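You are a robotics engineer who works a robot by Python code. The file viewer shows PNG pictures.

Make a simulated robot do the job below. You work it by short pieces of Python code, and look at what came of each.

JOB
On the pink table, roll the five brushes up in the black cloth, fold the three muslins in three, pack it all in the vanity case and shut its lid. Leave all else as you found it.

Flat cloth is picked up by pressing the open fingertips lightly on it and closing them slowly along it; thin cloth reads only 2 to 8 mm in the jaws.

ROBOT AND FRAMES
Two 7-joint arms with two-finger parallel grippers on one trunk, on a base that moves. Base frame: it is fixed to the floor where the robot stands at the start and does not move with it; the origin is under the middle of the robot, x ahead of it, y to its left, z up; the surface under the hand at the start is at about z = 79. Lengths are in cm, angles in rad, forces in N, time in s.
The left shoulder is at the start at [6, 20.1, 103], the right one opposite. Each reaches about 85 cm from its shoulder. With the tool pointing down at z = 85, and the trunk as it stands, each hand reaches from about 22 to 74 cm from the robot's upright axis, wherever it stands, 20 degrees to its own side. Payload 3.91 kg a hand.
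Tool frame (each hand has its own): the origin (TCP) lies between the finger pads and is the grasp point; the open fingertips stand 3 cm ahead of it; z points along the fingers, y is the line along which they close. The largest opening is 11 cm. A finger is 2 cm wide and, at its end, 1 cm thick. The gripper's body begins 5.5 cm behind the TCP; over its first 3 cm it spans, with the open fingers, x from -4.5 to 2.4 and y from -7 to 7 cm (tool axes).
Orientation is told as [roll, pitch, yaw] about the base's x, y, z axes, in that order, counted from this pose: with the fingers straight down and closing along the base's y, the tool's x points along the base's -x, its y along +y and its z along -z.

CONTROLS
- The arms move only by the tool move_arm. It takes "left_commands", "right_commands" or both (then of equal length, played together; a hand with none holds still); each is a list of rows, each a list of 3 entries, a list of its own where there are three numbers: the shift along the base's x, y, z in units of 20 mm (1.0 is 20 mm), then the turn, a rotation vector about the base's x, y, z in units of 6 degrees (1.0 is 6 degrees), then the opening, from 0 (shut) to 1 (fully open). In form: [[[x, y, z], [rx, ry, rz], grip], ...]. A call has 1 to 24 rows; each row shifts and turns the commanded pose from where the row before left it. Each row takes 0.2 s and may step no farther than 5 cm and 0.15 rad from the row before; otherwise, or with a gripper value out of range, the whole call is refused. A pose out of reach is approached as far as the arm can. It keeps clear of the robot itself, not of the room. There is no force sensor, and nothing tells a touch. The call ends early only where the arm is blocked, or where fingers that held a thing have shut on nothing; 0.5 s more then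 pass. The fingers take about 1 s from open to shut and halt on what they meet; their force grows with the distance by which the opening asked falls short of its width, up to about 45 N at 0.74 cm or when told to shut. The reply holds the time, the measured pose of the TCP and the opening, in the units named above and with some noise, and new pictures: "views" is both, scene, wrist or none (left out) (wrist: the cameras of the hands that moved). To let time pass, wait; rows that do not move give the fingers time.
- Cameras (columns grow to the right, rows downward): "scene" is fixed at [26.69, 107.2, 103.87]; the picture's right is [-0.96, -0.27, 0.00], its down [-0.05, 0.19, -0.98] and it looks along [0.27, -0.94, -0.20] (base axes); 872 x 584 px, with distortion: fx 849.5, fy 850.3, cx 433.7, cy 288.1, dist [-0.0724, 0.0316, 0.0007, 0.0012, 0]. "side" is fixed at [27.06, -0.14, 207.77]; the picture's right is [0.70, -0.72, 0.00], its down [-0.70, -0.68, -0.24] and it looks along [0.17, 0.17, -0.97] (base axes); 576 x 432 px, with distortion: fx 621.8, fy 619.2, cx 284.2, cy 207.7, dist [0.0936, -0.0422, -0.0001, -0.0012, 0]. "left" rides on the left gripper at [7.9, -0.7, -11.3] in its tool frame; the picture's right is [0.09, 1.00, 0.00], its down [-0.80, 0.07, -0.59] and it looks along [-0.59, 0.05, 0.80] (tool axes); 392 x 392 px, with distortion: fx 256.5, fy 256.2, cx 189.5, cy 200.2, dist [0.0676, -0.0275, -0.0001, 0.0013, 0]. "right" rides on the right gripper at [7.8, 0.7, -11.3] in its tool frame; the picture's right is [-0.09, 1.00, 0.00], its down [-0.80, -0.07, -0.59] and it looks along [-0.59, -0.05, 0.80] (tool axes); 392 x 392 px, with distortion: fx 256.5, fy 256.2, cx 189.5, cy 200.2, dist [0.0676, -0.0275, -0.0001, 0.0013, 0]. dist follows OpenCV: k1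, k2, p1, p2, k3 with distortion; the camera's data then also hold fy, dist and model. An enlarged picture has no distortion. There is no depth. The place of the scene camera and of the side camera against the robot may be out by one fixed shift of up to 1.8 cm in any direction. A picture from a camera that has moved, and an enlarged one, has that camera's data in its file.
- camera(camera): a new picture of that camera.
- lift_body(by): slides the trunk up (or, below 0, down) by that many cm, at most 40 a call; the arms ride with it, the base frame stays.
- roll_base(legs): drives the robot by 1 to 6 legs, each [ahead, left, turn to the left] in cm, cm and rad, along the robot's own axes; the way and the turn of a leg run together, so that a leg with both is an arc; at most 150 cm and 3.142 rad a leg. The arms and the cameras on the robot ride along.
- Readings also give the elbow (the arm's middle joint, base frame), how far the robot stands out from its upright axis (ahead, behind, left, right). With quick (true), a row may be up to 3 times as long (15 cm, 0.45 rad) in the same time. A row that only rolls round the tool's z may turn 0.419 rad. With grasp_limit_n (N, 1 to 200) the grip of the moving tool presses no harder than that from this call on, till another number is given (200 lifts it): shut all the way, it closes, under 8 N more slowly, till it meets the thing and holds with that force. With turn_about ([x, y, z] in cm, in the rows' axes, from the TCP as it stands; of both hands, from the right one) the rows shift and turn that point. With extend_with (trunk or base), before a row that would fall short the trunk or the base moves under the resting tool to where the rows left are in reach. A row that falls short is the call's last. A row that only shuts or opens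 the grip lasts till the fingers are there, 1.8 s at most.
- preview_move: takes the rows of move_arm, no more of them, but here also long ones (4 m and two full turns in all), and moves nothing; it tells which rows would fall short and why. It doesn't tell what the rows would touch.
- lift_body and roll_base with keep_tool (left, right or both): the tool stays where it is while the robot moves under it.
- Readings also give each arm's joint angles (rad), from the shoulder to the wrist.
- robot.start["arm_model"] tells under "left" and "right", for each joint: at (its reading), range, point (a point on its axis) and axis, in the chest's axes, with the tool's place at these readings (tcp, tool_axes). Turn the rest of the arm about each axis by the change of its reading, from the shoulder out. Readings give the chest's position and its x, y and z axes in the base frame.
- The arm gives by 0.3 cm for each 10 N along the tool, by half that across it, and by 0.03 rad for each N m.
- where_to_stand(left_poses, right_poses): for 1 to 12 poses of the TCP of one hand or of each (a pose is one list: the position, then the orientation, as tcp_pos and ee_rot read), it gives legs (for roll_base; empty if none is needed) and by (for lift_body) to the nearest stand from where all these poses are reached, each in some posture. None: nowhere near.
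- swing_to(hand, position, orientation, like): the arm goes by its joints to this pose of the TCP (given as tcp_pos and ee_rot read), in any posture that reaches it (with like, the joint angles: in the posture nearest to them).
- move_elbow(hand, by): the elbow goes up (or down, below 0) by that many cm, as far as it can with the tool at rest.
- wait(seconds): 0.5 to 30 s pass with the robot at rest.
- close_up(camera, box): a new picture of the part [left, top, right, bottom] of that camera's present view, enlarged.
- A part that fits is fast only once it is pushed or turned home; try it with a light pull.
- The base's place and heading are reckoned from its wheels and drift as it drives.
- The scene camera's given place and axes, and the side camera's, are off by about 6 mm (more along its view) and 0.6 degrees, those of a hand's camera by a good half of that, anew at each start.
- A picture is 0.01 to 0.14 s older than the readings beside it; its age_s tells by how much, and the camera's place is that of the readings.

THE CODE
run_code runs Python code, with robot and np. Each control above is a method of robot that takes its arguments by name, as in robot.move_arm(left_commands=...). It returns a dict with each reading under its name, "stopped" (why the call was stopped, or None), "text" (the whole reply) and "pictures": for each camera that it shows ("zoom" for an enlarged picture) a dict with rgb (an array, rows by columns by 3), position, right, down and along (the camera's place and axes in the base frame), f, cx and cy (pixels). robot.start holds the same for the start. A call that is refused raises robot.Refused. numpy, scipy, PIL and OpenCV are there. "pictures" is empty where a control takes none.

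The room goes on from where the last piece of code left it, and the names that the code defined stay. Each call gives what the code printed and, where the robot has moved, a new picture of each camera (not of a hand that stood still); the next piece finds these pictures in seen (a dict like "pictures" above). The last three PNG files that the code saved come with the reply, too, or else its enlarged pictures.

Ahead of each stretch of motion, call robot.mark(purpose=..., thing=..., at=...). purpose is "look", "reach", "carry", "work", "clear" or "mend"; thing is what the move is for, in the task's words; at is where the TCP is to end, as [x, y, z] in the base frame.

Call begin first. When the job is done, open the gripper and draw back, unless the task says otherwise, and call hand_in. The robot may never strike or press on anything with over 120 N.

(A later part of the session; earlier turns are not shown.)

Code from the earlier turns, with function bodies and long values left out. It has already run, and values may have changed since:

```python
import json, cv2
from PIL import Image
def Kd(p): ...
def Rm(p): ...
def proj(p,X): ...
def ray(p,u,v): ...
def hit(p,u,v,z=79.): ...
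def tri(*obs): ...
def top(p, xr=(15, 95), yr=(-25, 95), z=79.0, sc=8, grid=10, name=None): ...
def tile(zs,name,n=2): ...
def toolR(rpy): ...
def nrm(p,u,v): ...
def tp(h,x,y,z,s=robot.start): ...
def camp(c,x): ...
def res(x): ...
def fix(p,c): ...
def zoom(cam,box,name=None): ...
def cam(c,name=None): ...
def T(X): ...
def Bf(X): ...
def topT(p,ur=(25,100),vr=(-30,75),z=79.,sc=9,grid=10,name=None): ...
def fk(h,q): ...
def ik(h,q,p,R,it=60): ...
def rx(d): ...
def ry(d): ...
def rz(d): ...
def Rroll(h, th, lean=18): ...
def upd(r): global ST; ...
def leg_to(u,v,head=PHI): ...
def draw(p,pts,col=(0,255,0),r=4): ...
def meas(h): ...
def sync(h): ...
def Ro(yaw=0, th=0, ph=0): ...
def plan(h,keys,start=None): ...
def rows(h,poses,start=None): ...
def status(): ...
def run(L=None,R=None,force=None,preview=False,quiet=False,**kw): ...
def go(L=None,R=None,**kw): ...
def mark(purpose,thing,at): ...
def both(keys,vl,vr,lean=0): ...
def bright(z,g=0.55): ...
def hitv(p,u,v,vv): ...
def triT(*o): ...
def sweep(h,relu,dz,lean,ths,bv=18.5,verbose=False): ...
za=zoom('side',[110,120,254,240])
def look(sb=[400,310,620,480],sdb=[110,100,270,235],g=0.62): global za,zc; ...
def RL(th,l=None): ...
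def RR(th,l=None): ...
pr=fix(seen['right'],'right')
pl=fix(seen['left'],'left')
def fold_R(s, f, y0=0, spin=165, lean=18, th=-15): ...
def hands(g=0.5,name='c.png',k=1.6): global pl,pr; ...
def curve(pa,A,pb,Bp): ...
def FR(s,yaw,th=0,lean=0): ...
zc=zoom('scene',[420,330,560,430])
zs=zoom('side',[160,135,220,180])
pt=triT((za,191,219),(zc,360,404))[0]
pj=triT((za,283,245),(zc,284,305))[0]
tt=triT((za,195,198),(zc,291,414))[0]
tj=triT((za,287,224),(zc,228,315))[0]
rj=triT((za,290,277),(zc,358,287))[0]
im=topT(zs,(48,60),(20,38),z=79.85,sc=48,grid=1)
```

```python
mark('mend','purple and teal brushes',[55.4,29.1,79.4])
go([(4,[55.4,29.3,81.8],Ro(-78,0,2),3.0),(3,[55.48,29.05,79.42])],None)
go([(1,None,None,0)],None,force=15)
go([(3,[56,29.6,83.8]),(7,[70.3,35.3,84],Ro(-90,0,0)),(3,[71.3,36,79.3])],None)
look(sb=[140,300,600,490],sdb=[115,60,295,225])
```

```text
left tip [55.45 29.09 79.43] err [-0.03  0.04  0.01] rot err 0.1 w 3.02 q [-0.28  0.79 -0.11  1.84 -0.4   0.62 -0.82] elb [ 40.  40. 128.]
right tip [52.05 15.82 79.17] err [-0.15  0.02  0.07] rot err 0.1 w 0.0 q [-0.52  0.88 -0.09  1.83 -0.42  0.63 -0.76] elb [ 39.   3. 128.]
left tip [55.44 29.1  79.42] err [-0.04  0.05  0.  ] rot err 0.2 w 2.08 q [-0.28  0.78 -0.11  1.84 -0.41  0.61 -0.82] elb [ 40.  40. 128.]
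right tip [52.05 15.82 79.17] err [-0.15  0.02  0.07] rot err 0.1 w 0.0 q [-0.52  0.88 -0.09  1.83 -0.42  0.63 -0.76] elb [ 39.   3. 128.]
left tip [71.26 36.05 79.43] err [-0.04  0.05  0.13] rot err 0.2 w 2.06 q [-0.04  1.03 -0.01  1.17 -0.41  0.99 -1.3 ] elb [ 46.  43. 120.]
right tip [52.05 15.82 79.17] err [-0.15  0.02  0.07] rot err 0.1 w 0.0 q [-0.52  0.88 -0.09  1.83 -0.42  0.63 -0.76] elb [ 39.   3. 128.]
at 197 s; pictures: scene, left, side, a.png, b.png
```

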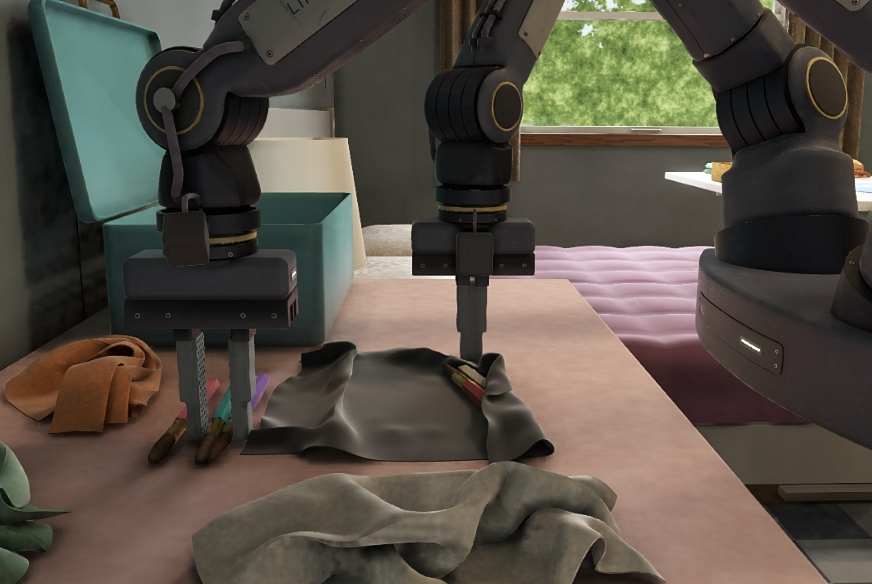

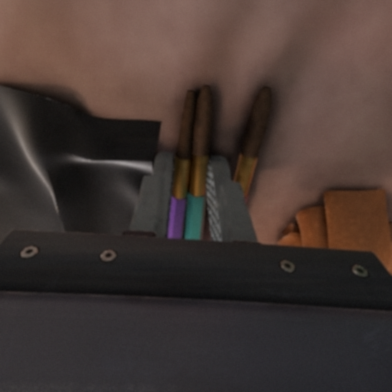

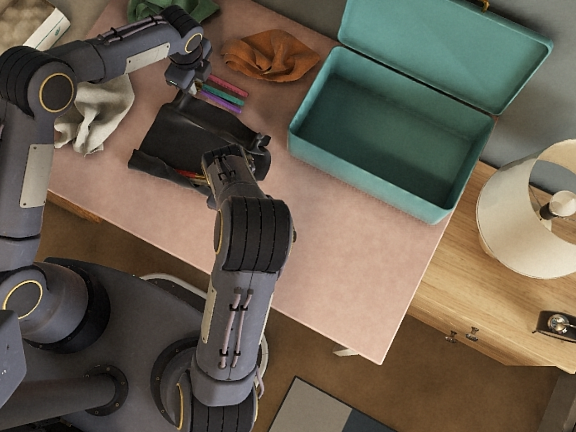

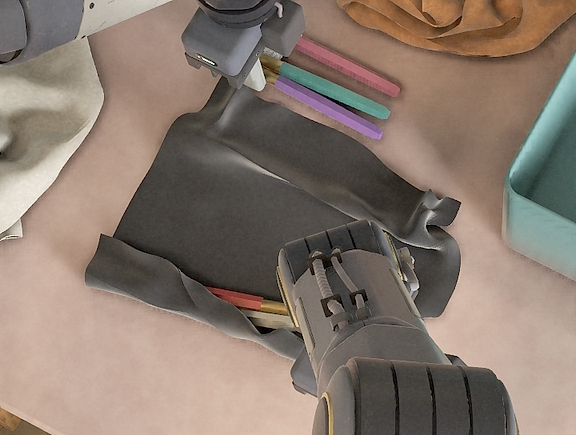

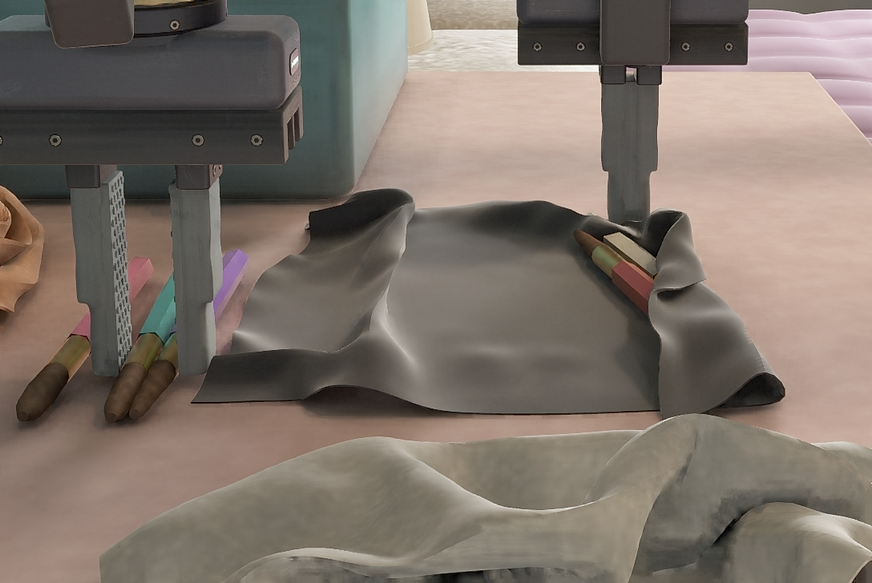

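```python
go([(1,None,None,2.9)],None,force=200,quiet=True)
mark('mend','red and cream brushes',[52.7,24.7,79.7])
Rg=rz(14)@Ro(-90,0,20)
go([(3,[70.8,35.6,83.5]),(8,[52.9,25.6,83],Rg,3.3),(3,[52.75,24.7,79.95])],None)
look(sb=[380,300,600,470],sdb=[115,90,275,225]); hands()
```

```text
left tip [52.64 24.72 79.96] err [-0.11  0.02  0.01] rot err 0.2 w 3.17 q [-0.09  0.71  0.07  2.03 -0.2   0.33 -1.01] elb [ 39.  45. 128.]
right tip [52.05 15.83 79.17] err [-0.15  0.03  0.07] rot err 0.1 w 0.0 q [-0.52  0.88 -0.09  1.83 -0.42  0.63 -0.76] elb [ 39.   2. 128.]
at 205 s; pictures: scene, left, side, a.png, b.png, c.png
```

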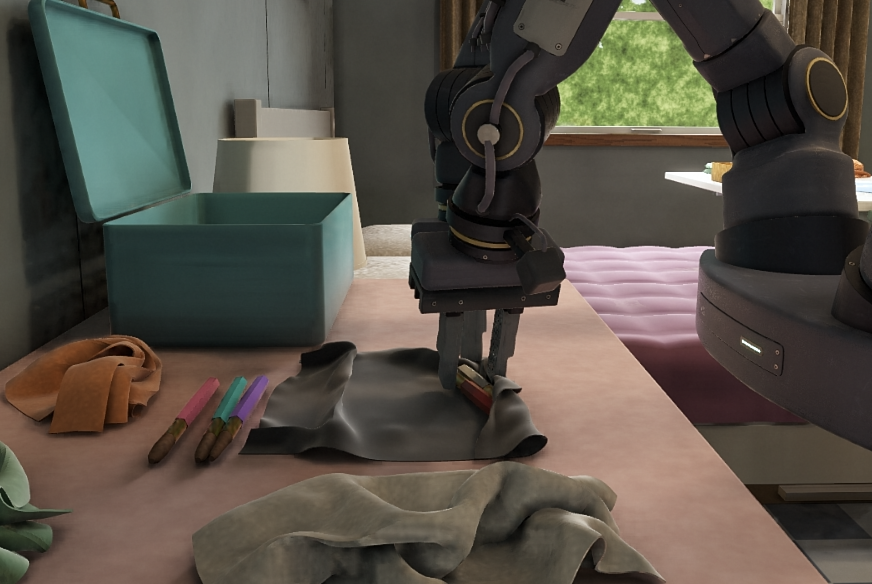

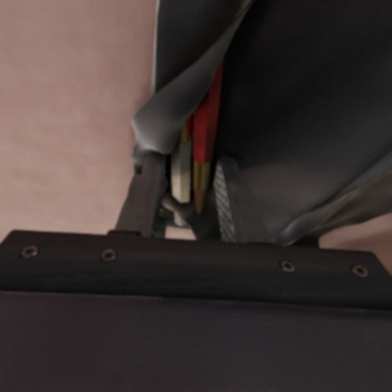

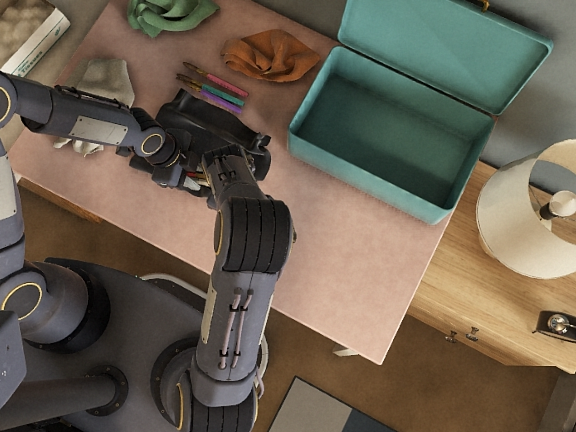

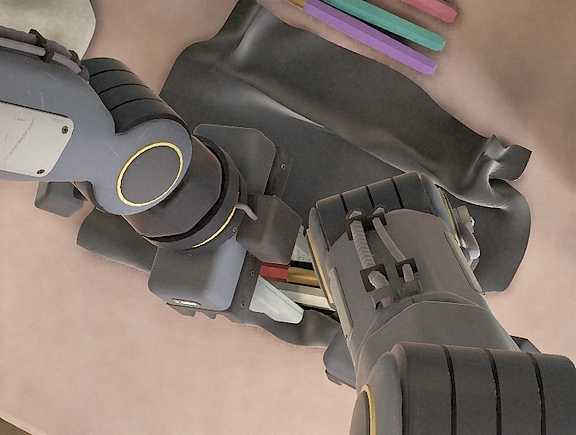

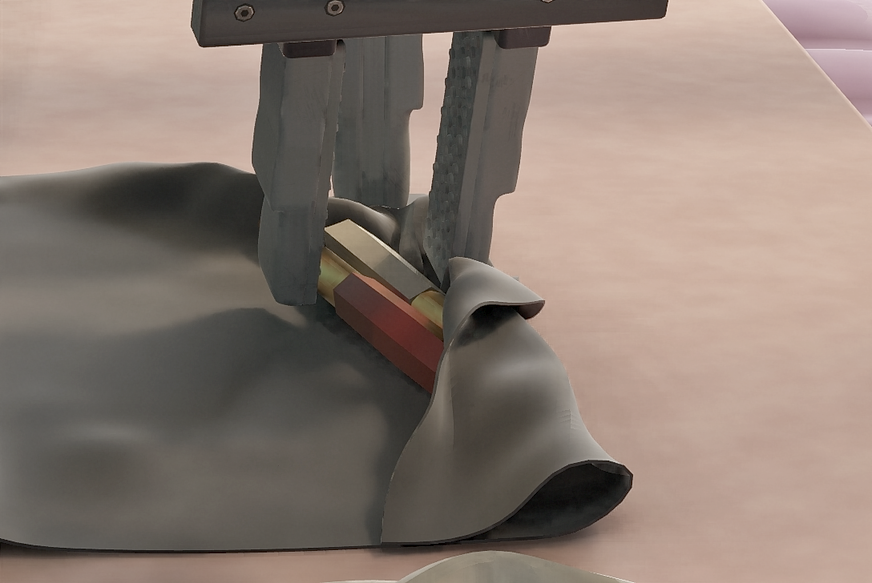

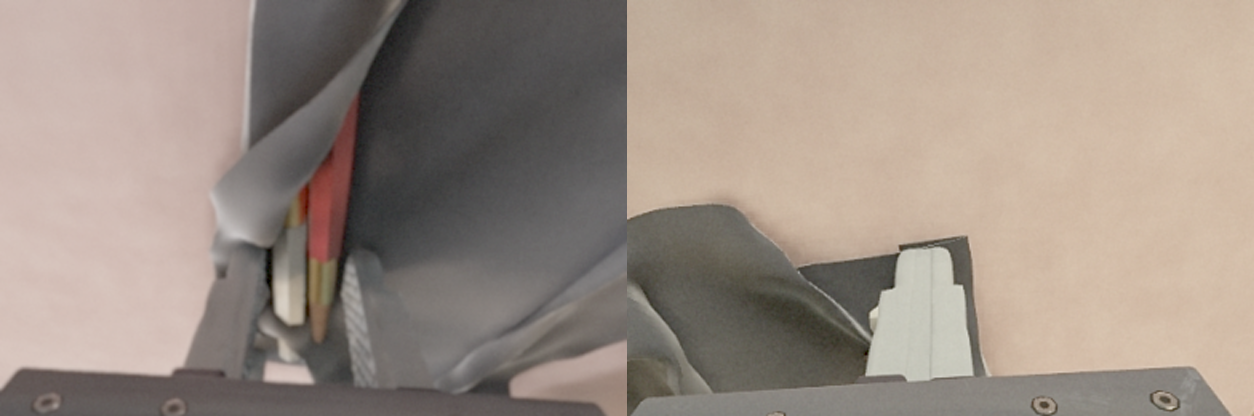

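```python
go([(2,[52.8,24.7,79.72])],None,quiet=True)
go([(1,None,None,0)],None,force=8)
go([(7,[52.3,29.6,80.4])],None)
look(sb=[380,300,600,470],sdb=[115,90,275,225]); hands()
```

```text
left tip [52.69 24.75 79.8 ] err [-0.11  0.05  0.08] rot err 0.1 w 2.41 q [-0.08  0.71  0.07  2.03 -0.2   0.32 -1.01] elb [ 39.  45. 128.]
right tip [52.05 15.83 79.17] err [-0.15  0.03  0.07] rot err 0.1 w 0.0 q [-0.52  0.88 -0.09  1.83 -0.42  0.63 -0.76] elb [ 39.   2. 128.]
left tip [52.2  29.64 80.43] err [-0.1   0.04  0.03] rot err 0.1 w 2.41 q [ 0.08  0.63  0.11  2.07 -0.22  0.36 -1.13] elb [ 37.  49. 128.]
right tip [52.05 15.83 79.17] err [-0.15  0.03  0.07] rot err 0.1 w 0.0 q [-0.52  0.88 -0.09  1.83 -0.42  0.63 -0.76] elb [ 39.   2. 128.]
at 215 s; pictures: scene, left, side, a.png, b.png, c.png
```

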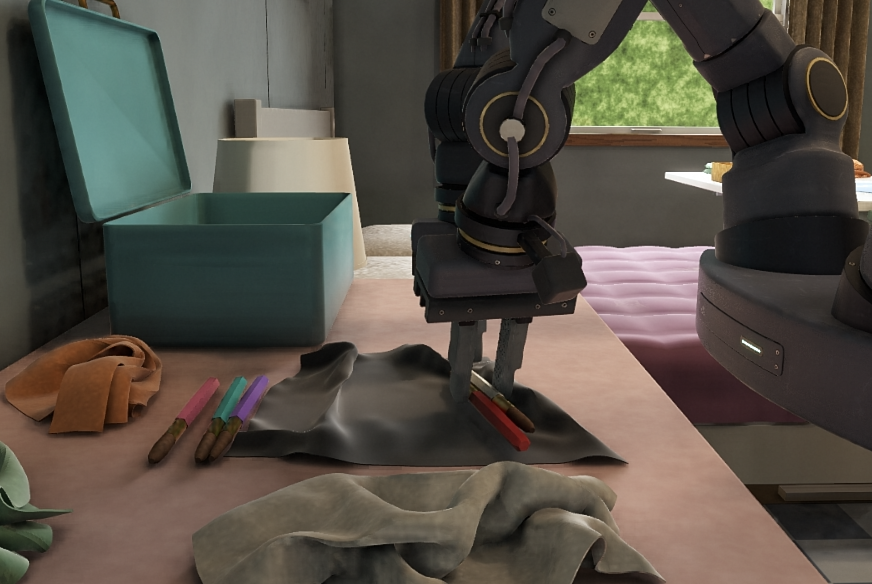

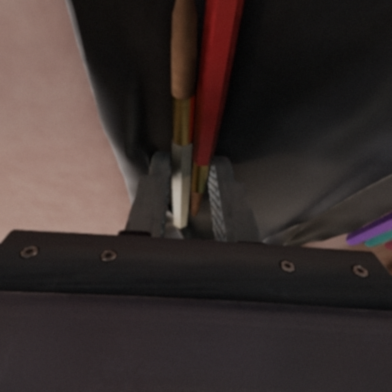

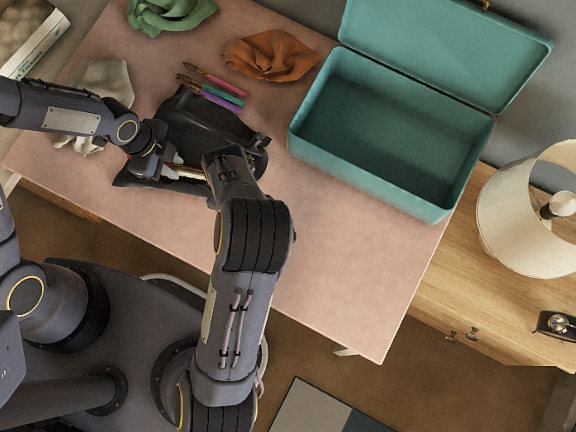

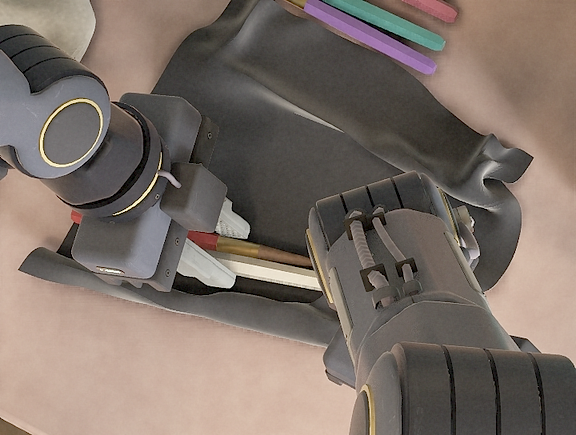

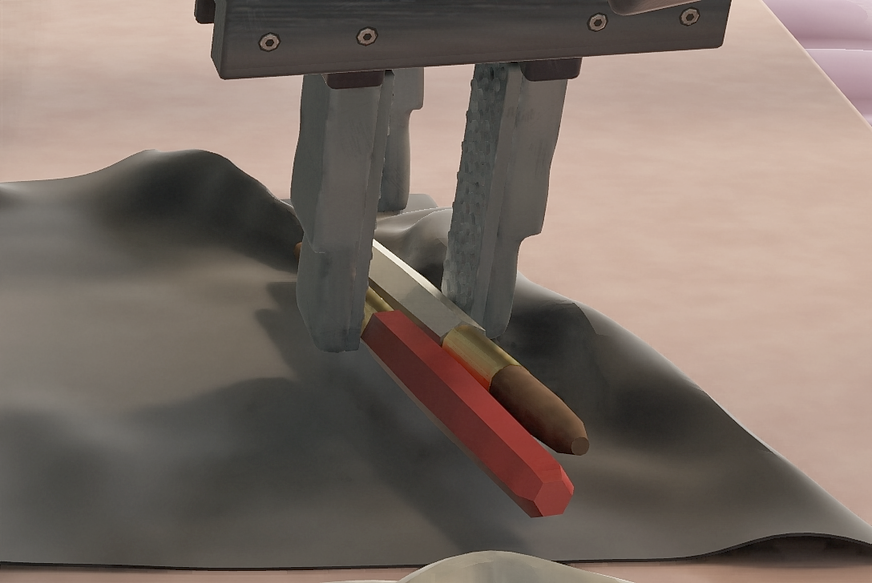

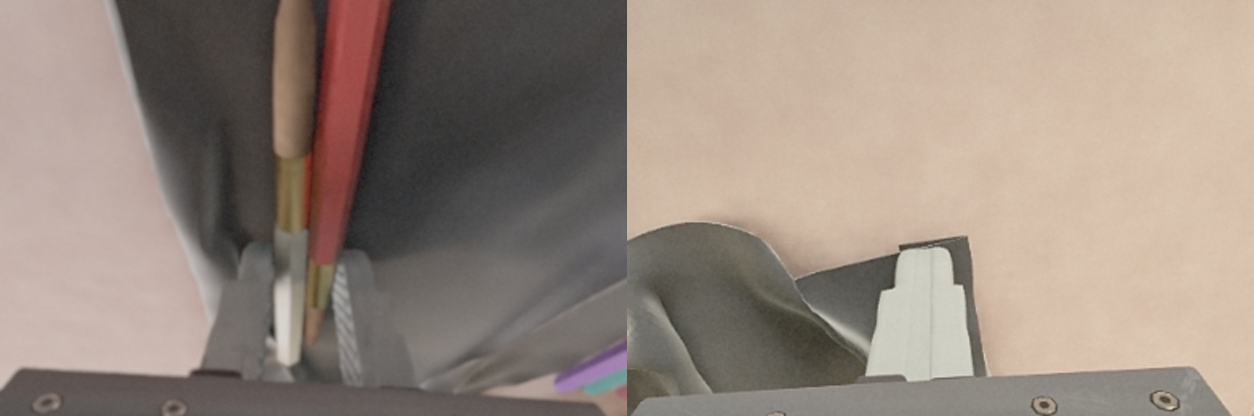

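```python
zl=zoom('left',[150,180,225,255]); Image.fromarray(cv2.resize(bright(zl,0.55),None,fx=2,fy=2,interpolation=cv2.INTER_CUBIC)).save('a.png')
zc=zoom('scene',[440,340,520,394]); Image.fromarray(bright(zc,0.6)).save('b.png')
```

```text
at 217 s; pictures: a.png, b.png
```

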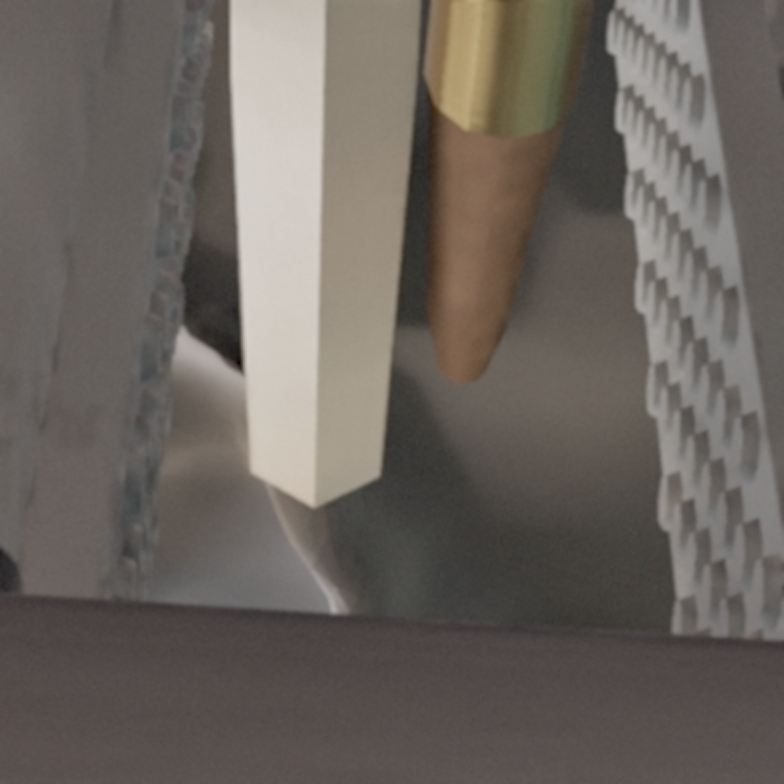

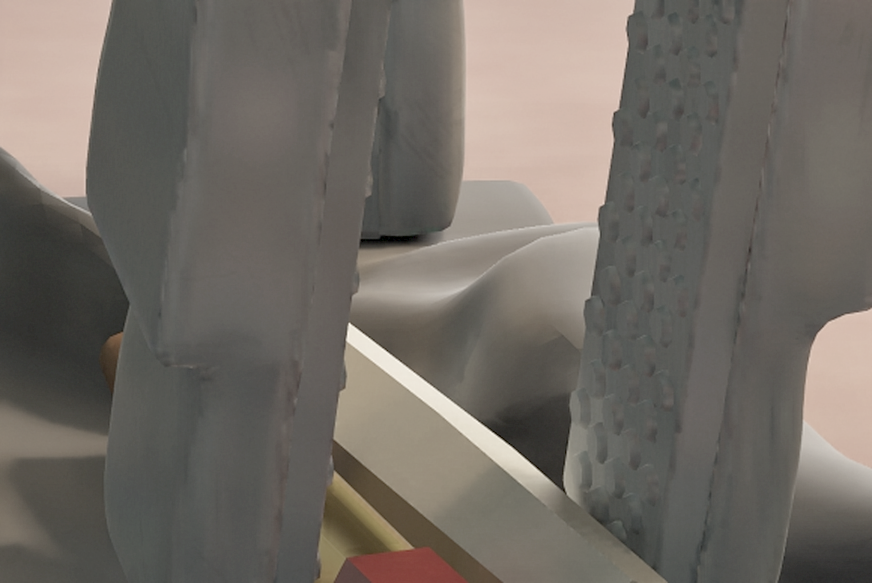

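```python
mark('mend','red and cream brushes',[72.3,51,79.7])
go([(4,[54,31.5,86]),(8,[70.8,49.5,86.5],Ro(-90,0,20)),(4,[72.3,51,79.68])],[(3,[52.5,15.8,84]),(11,[61,15,86],Ro(0),4)])
go([(1,None,None,3.2)],None,force=200,quiet=True)
go([(3,[72,51.3,85]),(11,[65,39.5,85.5],Ro(0),4)],None)
look(sb=[130,290,660,500],sdb=[95,50,295,235]); hands()
```

```text
left tip [72.24 51.1  79.68] err [-0.06  0.1   0.  ] rot err 0.0 w 2.41 q [ 0.45  1.06  0.22  0.86 -0.21  1.22 -1.83] elb [ 44.  56. 114.]
right tip [60.94 14.95 85.96] err [-0.06 -0.05 -0.04] rot err 0.4 w 3.97 q [-0.67  0.91 -0.43  1.49  0.01  0.91  0.35] elb [ 37.   6. 128.]
left tip [64.96 39.59 85.51] err [-0.04  0.09  0.01] rot err 0.2 w 4.11 q [-0.22  0.78 -0.34  1.46 -0.15  0.93  0.08] elb [ 40.  41. 127.]
right tip [60.91 14.96 85.98] err [-0.09 -0.04 -0.02] rot err 0.4 w 3.97 q [-0.68  0.91 -0.43  1.49  0.01  0.92  0.36] elb [ 37.   6. 128.]
at 226 s; pictures: scene, right, left, side, a.png, b.png, c.png
```

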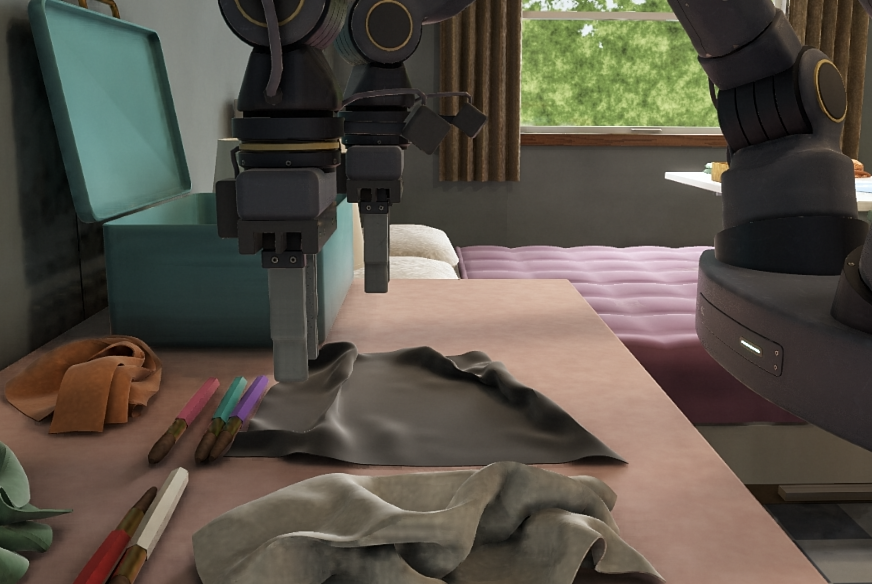

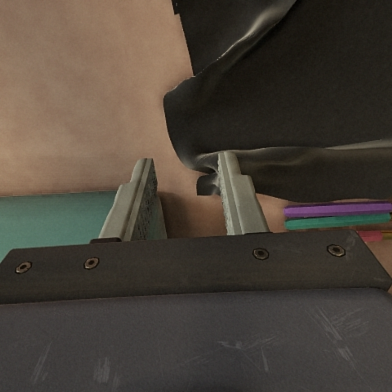

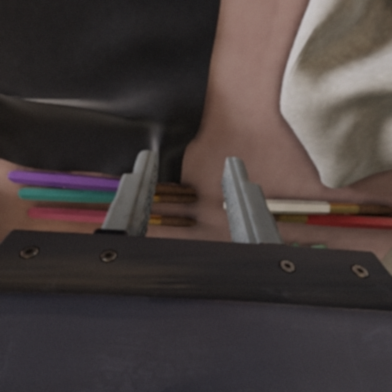

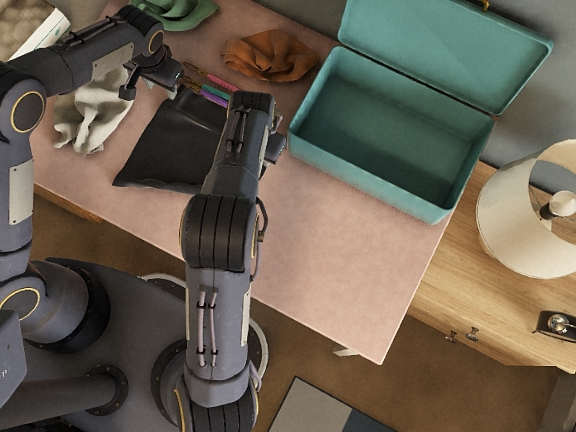

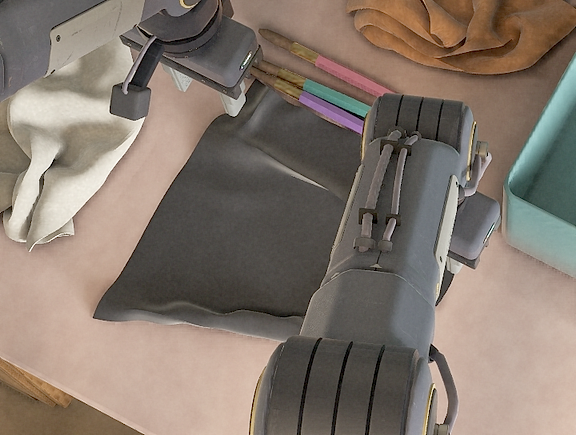

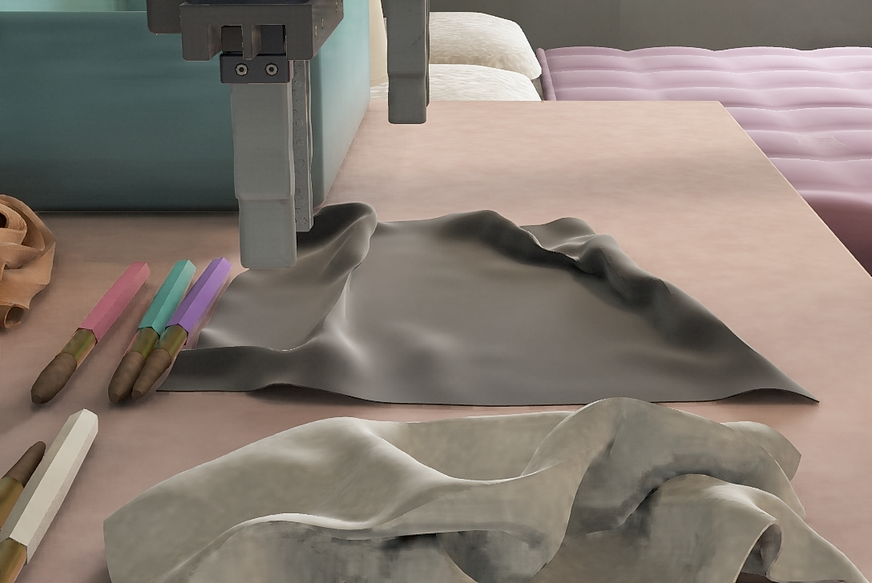

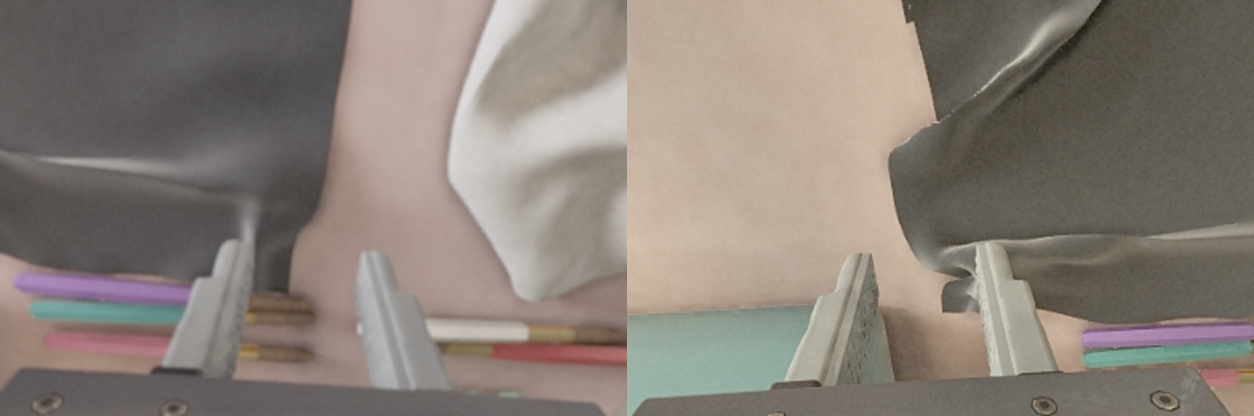

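```python
print('L',T(hit(pl,181,182,79.1)),T(hit(pl,156,135,80)),'R',T(hit(pr,197,195,79.1)),T(hit(pr,216,190,80)),T(hit(pr,230,195,79.1)),T(hit(pr,197,178,79.1)))
mark('mend','black cloth',[67,27,79])
go([(5,[68.2,37.4,79.03],Ro(0),3.4)],[(4,[65.3,17.2,82.5],Ro(0,0,5),3.2),(2,[66.0,17.3,79.1])],quiet=True)
go([(1,[68.2,37.2,79.03],None,1.7),(1,[68.2,36.6,79.03],None,0),(2,[68.2,36.2,79.05])],[(1,[66,17.5,79.1],None,1.6),(1,[66,18.0,79.1],None,0),(2,[66,18.3,79.12])],force=200)
hands()
```

```text
L [70.05 39.14 79.1 ] [65.26 36.85 80.  ] R [67.97 15.27 79.1 ] [66.89 17.15 80.  ] [68.25 18.61 79.1 ] [65.95 15.4  79.1 ]
left tip [68.22 36.27 79.2 ] err [0.02 0.07 0.15] rot err 0.2 w 0.2 q [-0.2   0.98 -0.3   1.33 -0.13  0.87  0.12] elb [ 44.  39. 123.]
right tip [65.96 18.29 79.21] err [-0.04 -0.01  0.09] rot err 0.2 w 0.21 q [-0.63  1.21 -0.42  1.18  0.    0.98  0.42] elb [ 42.  11. 121.]
at 230 s; pictures: scene, right, left, side, c.png
```

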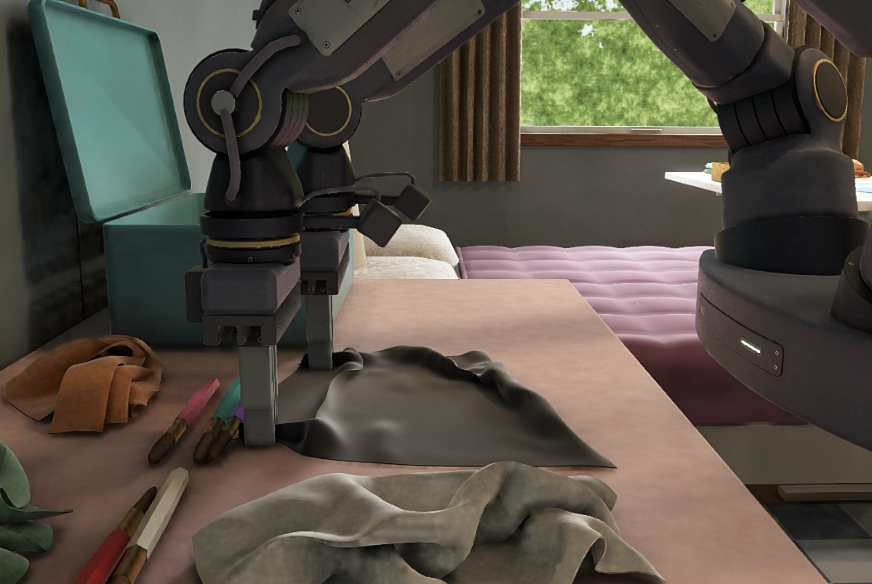

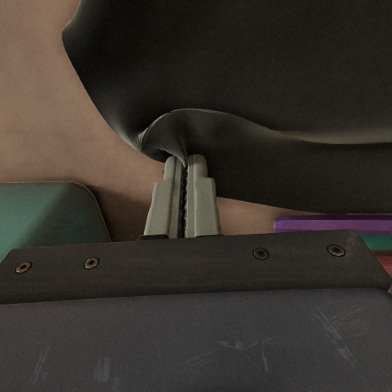

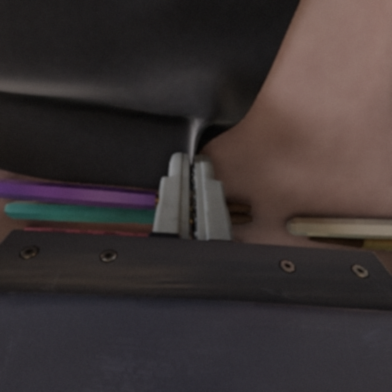

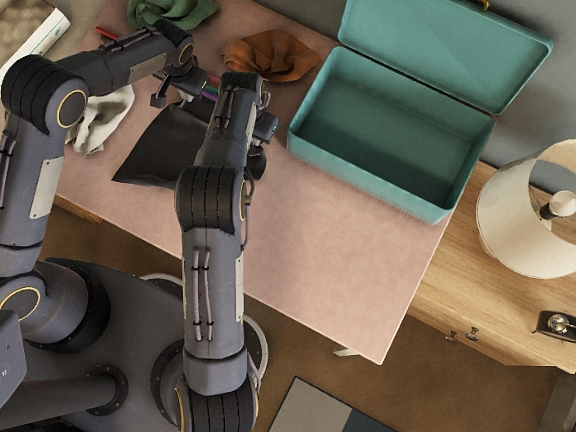

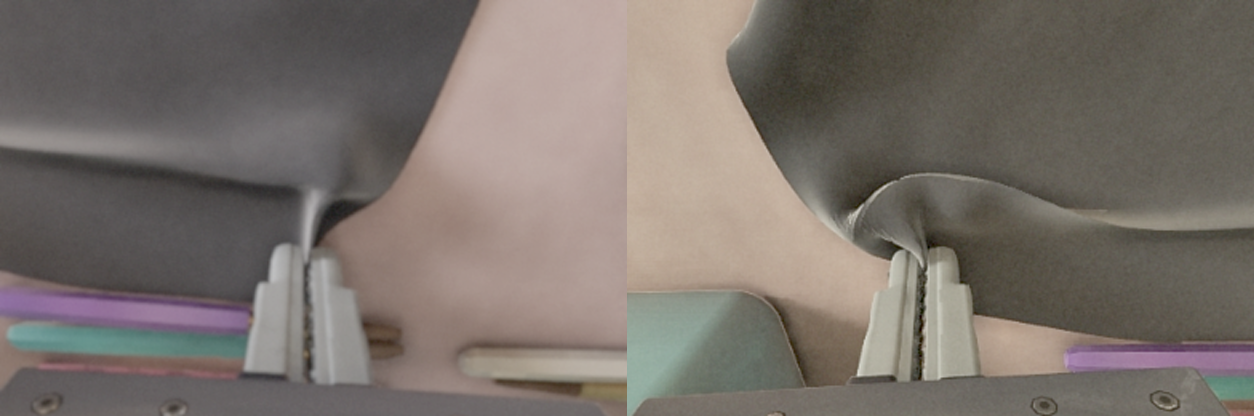

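```python
KL=[(4,[65,36.3,85],Ro(0,-6)),(10,[46,36.2,106],Ro(0,-30)),(4,[40,36.2,109.5],Ro(0,-35))]
KR=[(4,[63.8,18.3,85],Ro(0,-6)),(10,[46,18.4,106],Ro(0,-30)),(4,[40,18.4,109.5],Ro(0,-35))]
r=go(KL,KR,preview=True)
if 'every row' in r['text']: go(KL,KR,force=30)
```

```text
left rows 18 max step 3.30 0.042
right rows 18 max step 3.24 0.042
every row is in reach
left tip [ 39.86  36.34 109.55] err [-0.14  0.14  0.05] rot err 0.2 w 0.21 q [-0.94 -0.5  -0.07  2.28 -0.75  1.28  0.97] elb [  7.  61. 126.]
right tip [ 39.86  18.38 109.5 ] err [-0.14 -0.02 -0.  ] rot err 0.2 w 0.23 q [-1.98  0.14 -0.81  2.04 -0.66  1.14  1.38] elb [ 15. -10. 136.]
at 234 s; pictures: scene, right, left, side
```

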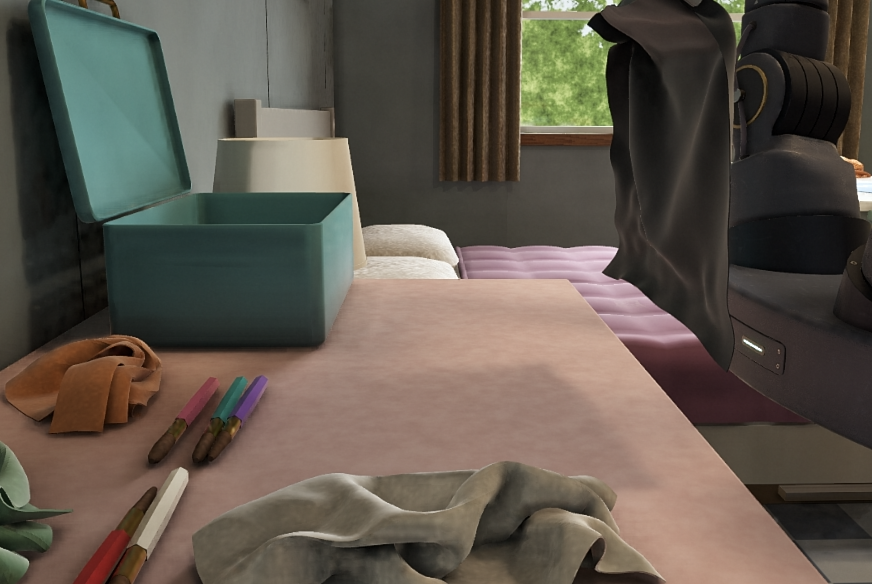

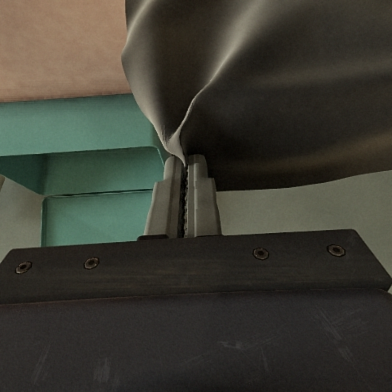

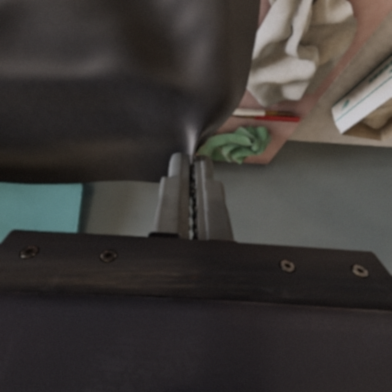

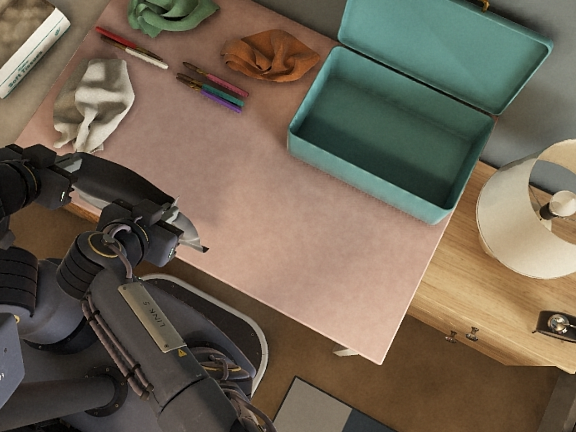

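```python
sc_=cam('scene'); print(hitv(sc_,729,370,41),hitv(sc_,603,275,13.5))
ZW=zoom('side',[40,45,160,165]); ZO=zoom('side',[210,15,330,95]); ZG=zoom('side',[115,0,235,60])
Image.fromarray(bright(ZW,0.9)).save('a.png'); tile([bright(ZO,0.8),bright(ZG,0.8)],'b.png')
zc=zoom('scene',[520,0,872,390]); Image.fromarray(bright(zc,0.6)).save('c.png')
```

```text
[36.73 41.   85.63] [39.4 13.5 86.8]
at 236 s; pictures: a.png, b.png, c.png
```

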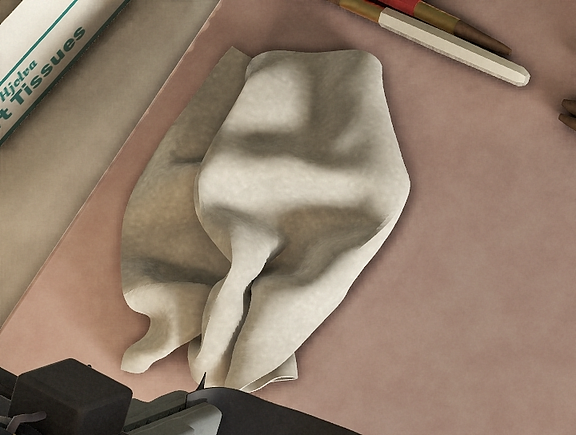

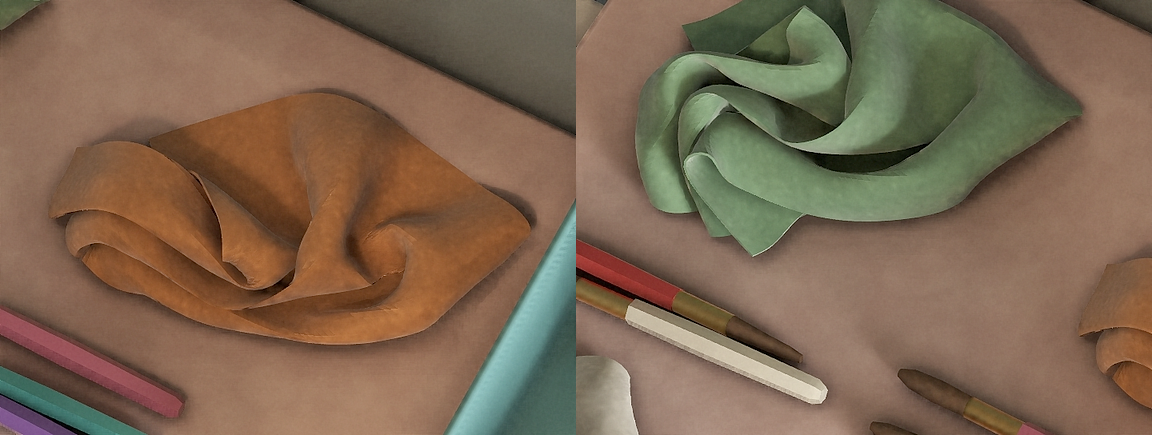

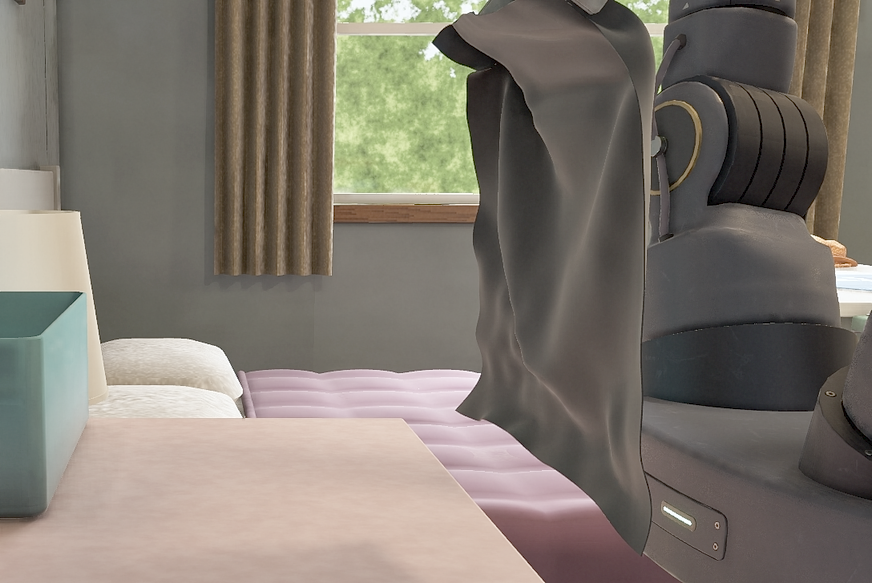

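```python
KL=[(3,[37.5,36.3,104.5],Ro(0,-22)),(5,[45,36.3,97],Ro(0,-15)),(7,[58,36.3,85.5],Ro(0,-5)),(5,[65.3,36.3,79.9],Ro(0,0))]
KR=[(3,[37.5,18.4,104.5],Ro(0,-22)),(5,[45,18.4,97],Ro(0,-15)),(7,[58,18.4,85.5],Ro(0,-5)),(5,[65.0,18.4,79.9],Ro(0,0))]
r=go(KL,KR,preview=True)
if 'every row' in r['text']: go(KL,KR); look(sb=[230,300,720,520],sdb=[80,70,300,270]); hands()
```

```text
left rows 20 max step 2.67 0.076
right rows 20 max step 2.68 0.076
every row is in reach
left tip [65.21 36.36 79.91] err [-0.09  0.06  0.01] rot err 0.3 w 0.22 q [-0.26  0.91 -0.36  1.47 -0.09  0.81  0.1 ] elb [ 43.  39. 125.]
right tip [64.91 18.37 79.84] err [-0.09 -0.03 -0.06] rot err 0.3 w 0.23 q [-0.62  1.14 -0.41  1.27  0.06  0.91  0.36] elb [ 42.  10. 122.]
at 241 s; pictures: scene, right, left, side, a.png, b.png, c.png
```

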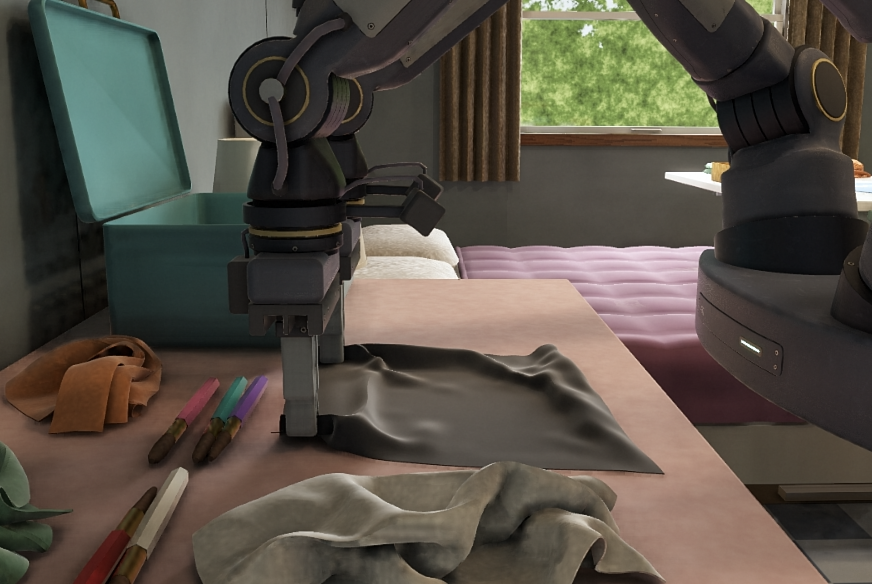

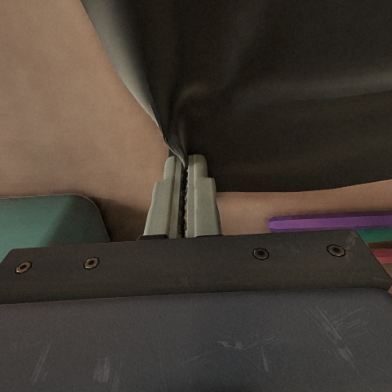

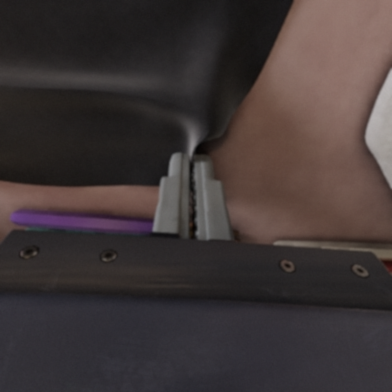

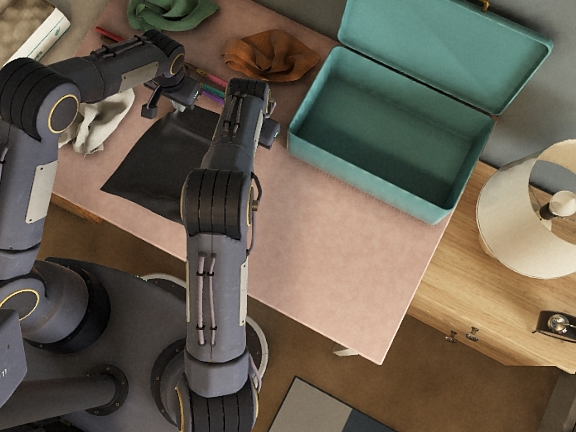

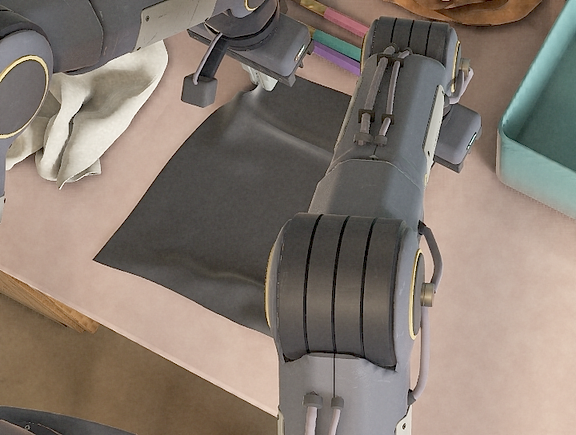

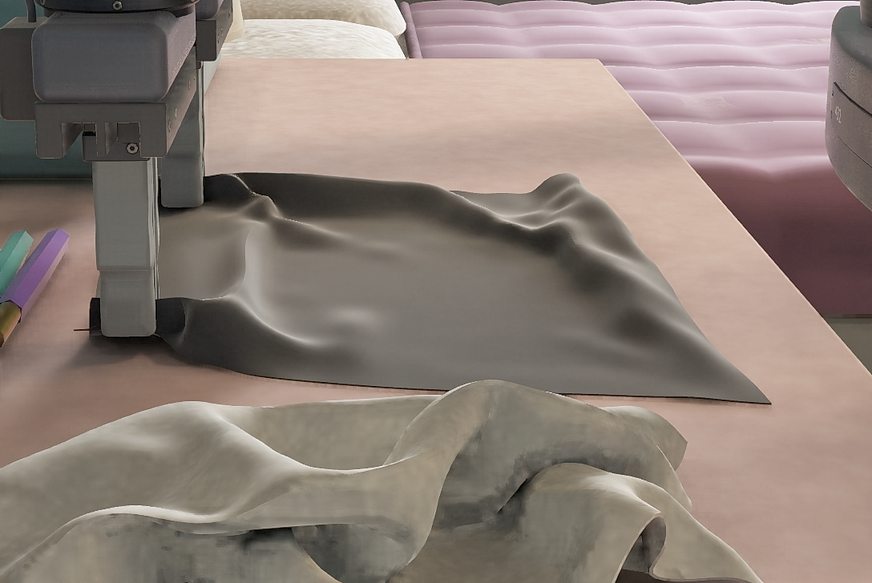

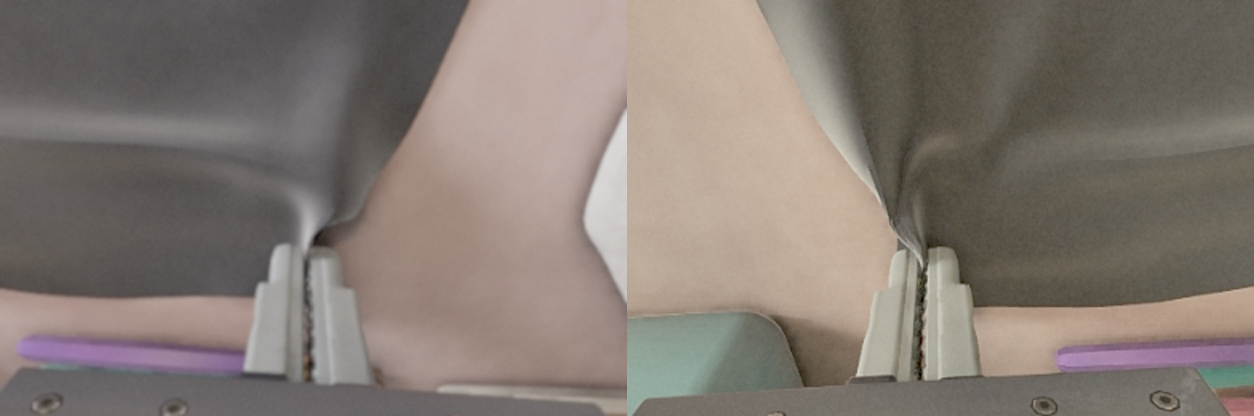

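```python
go([(2,[65.3,36.3,79.4])],[(2,[65,18.4,79.4])],quiet=True)
go([(1,None,None,2.4)],[(1,None,None,2.4)],force=200,quiet=True)
zw=fix(seen['side'],'side')
for n,uv in[('pink end',(185,405)),('teal',(120,432))]: print(n,T(hit(ZO,*uv,79.62)))
print('cream end',T(hit(ZG,823-576,393,79.62)),'cream j',T(hit(ZG,632-576,311,79.62)),'red j',T(hit(ZG,676-576,303,79.62)),'red tip',T(hit(ZG,800-576,360,79.6)))
mark('reach','brushes',[72.5,42,79.3])
go([(3,[65.8,37,84],Ro(-10)),(11,[72,51.8,84.5],Ro(-90,0,8),4.2)],[(3,[65.2,19,84],Ro(8)),(11,[72,32,84.5],Ro(90,0,-14),7.2)])
look(sb=[230,300,720,520],sdb=[80,70,300,270]); hands()
```

```text
pink end [74.78 24.91 79.62]
teal [72.23 26.9  79.62]
cream end [72.12 44.01 79.62] cream j [71.6  53.93 79.62] red j [72.9  52.34 79.62] red tip [73.08 45.8  79.6 ]
left tip [71.91 51.89 84.5 ] err [-0.09  0.09  0.  ] rot err 0.3 w 4.21 q [ 0.3   0.93  0.09  0.97 -0.29  1.2  -1.71] elb [ 43.  53. 119.]
right tip [71.97 32.05 84.41] err [-0.03  0.05 -0.09] rot err 0.2 w 7.23 q [-0.46  1.39  0.06  0.59 -0.16  1.22 -1.05] elb [ 46.   9. 114.]
at 246 s; pictures: scene, right, left, side, a.png, b.png, c.png
```

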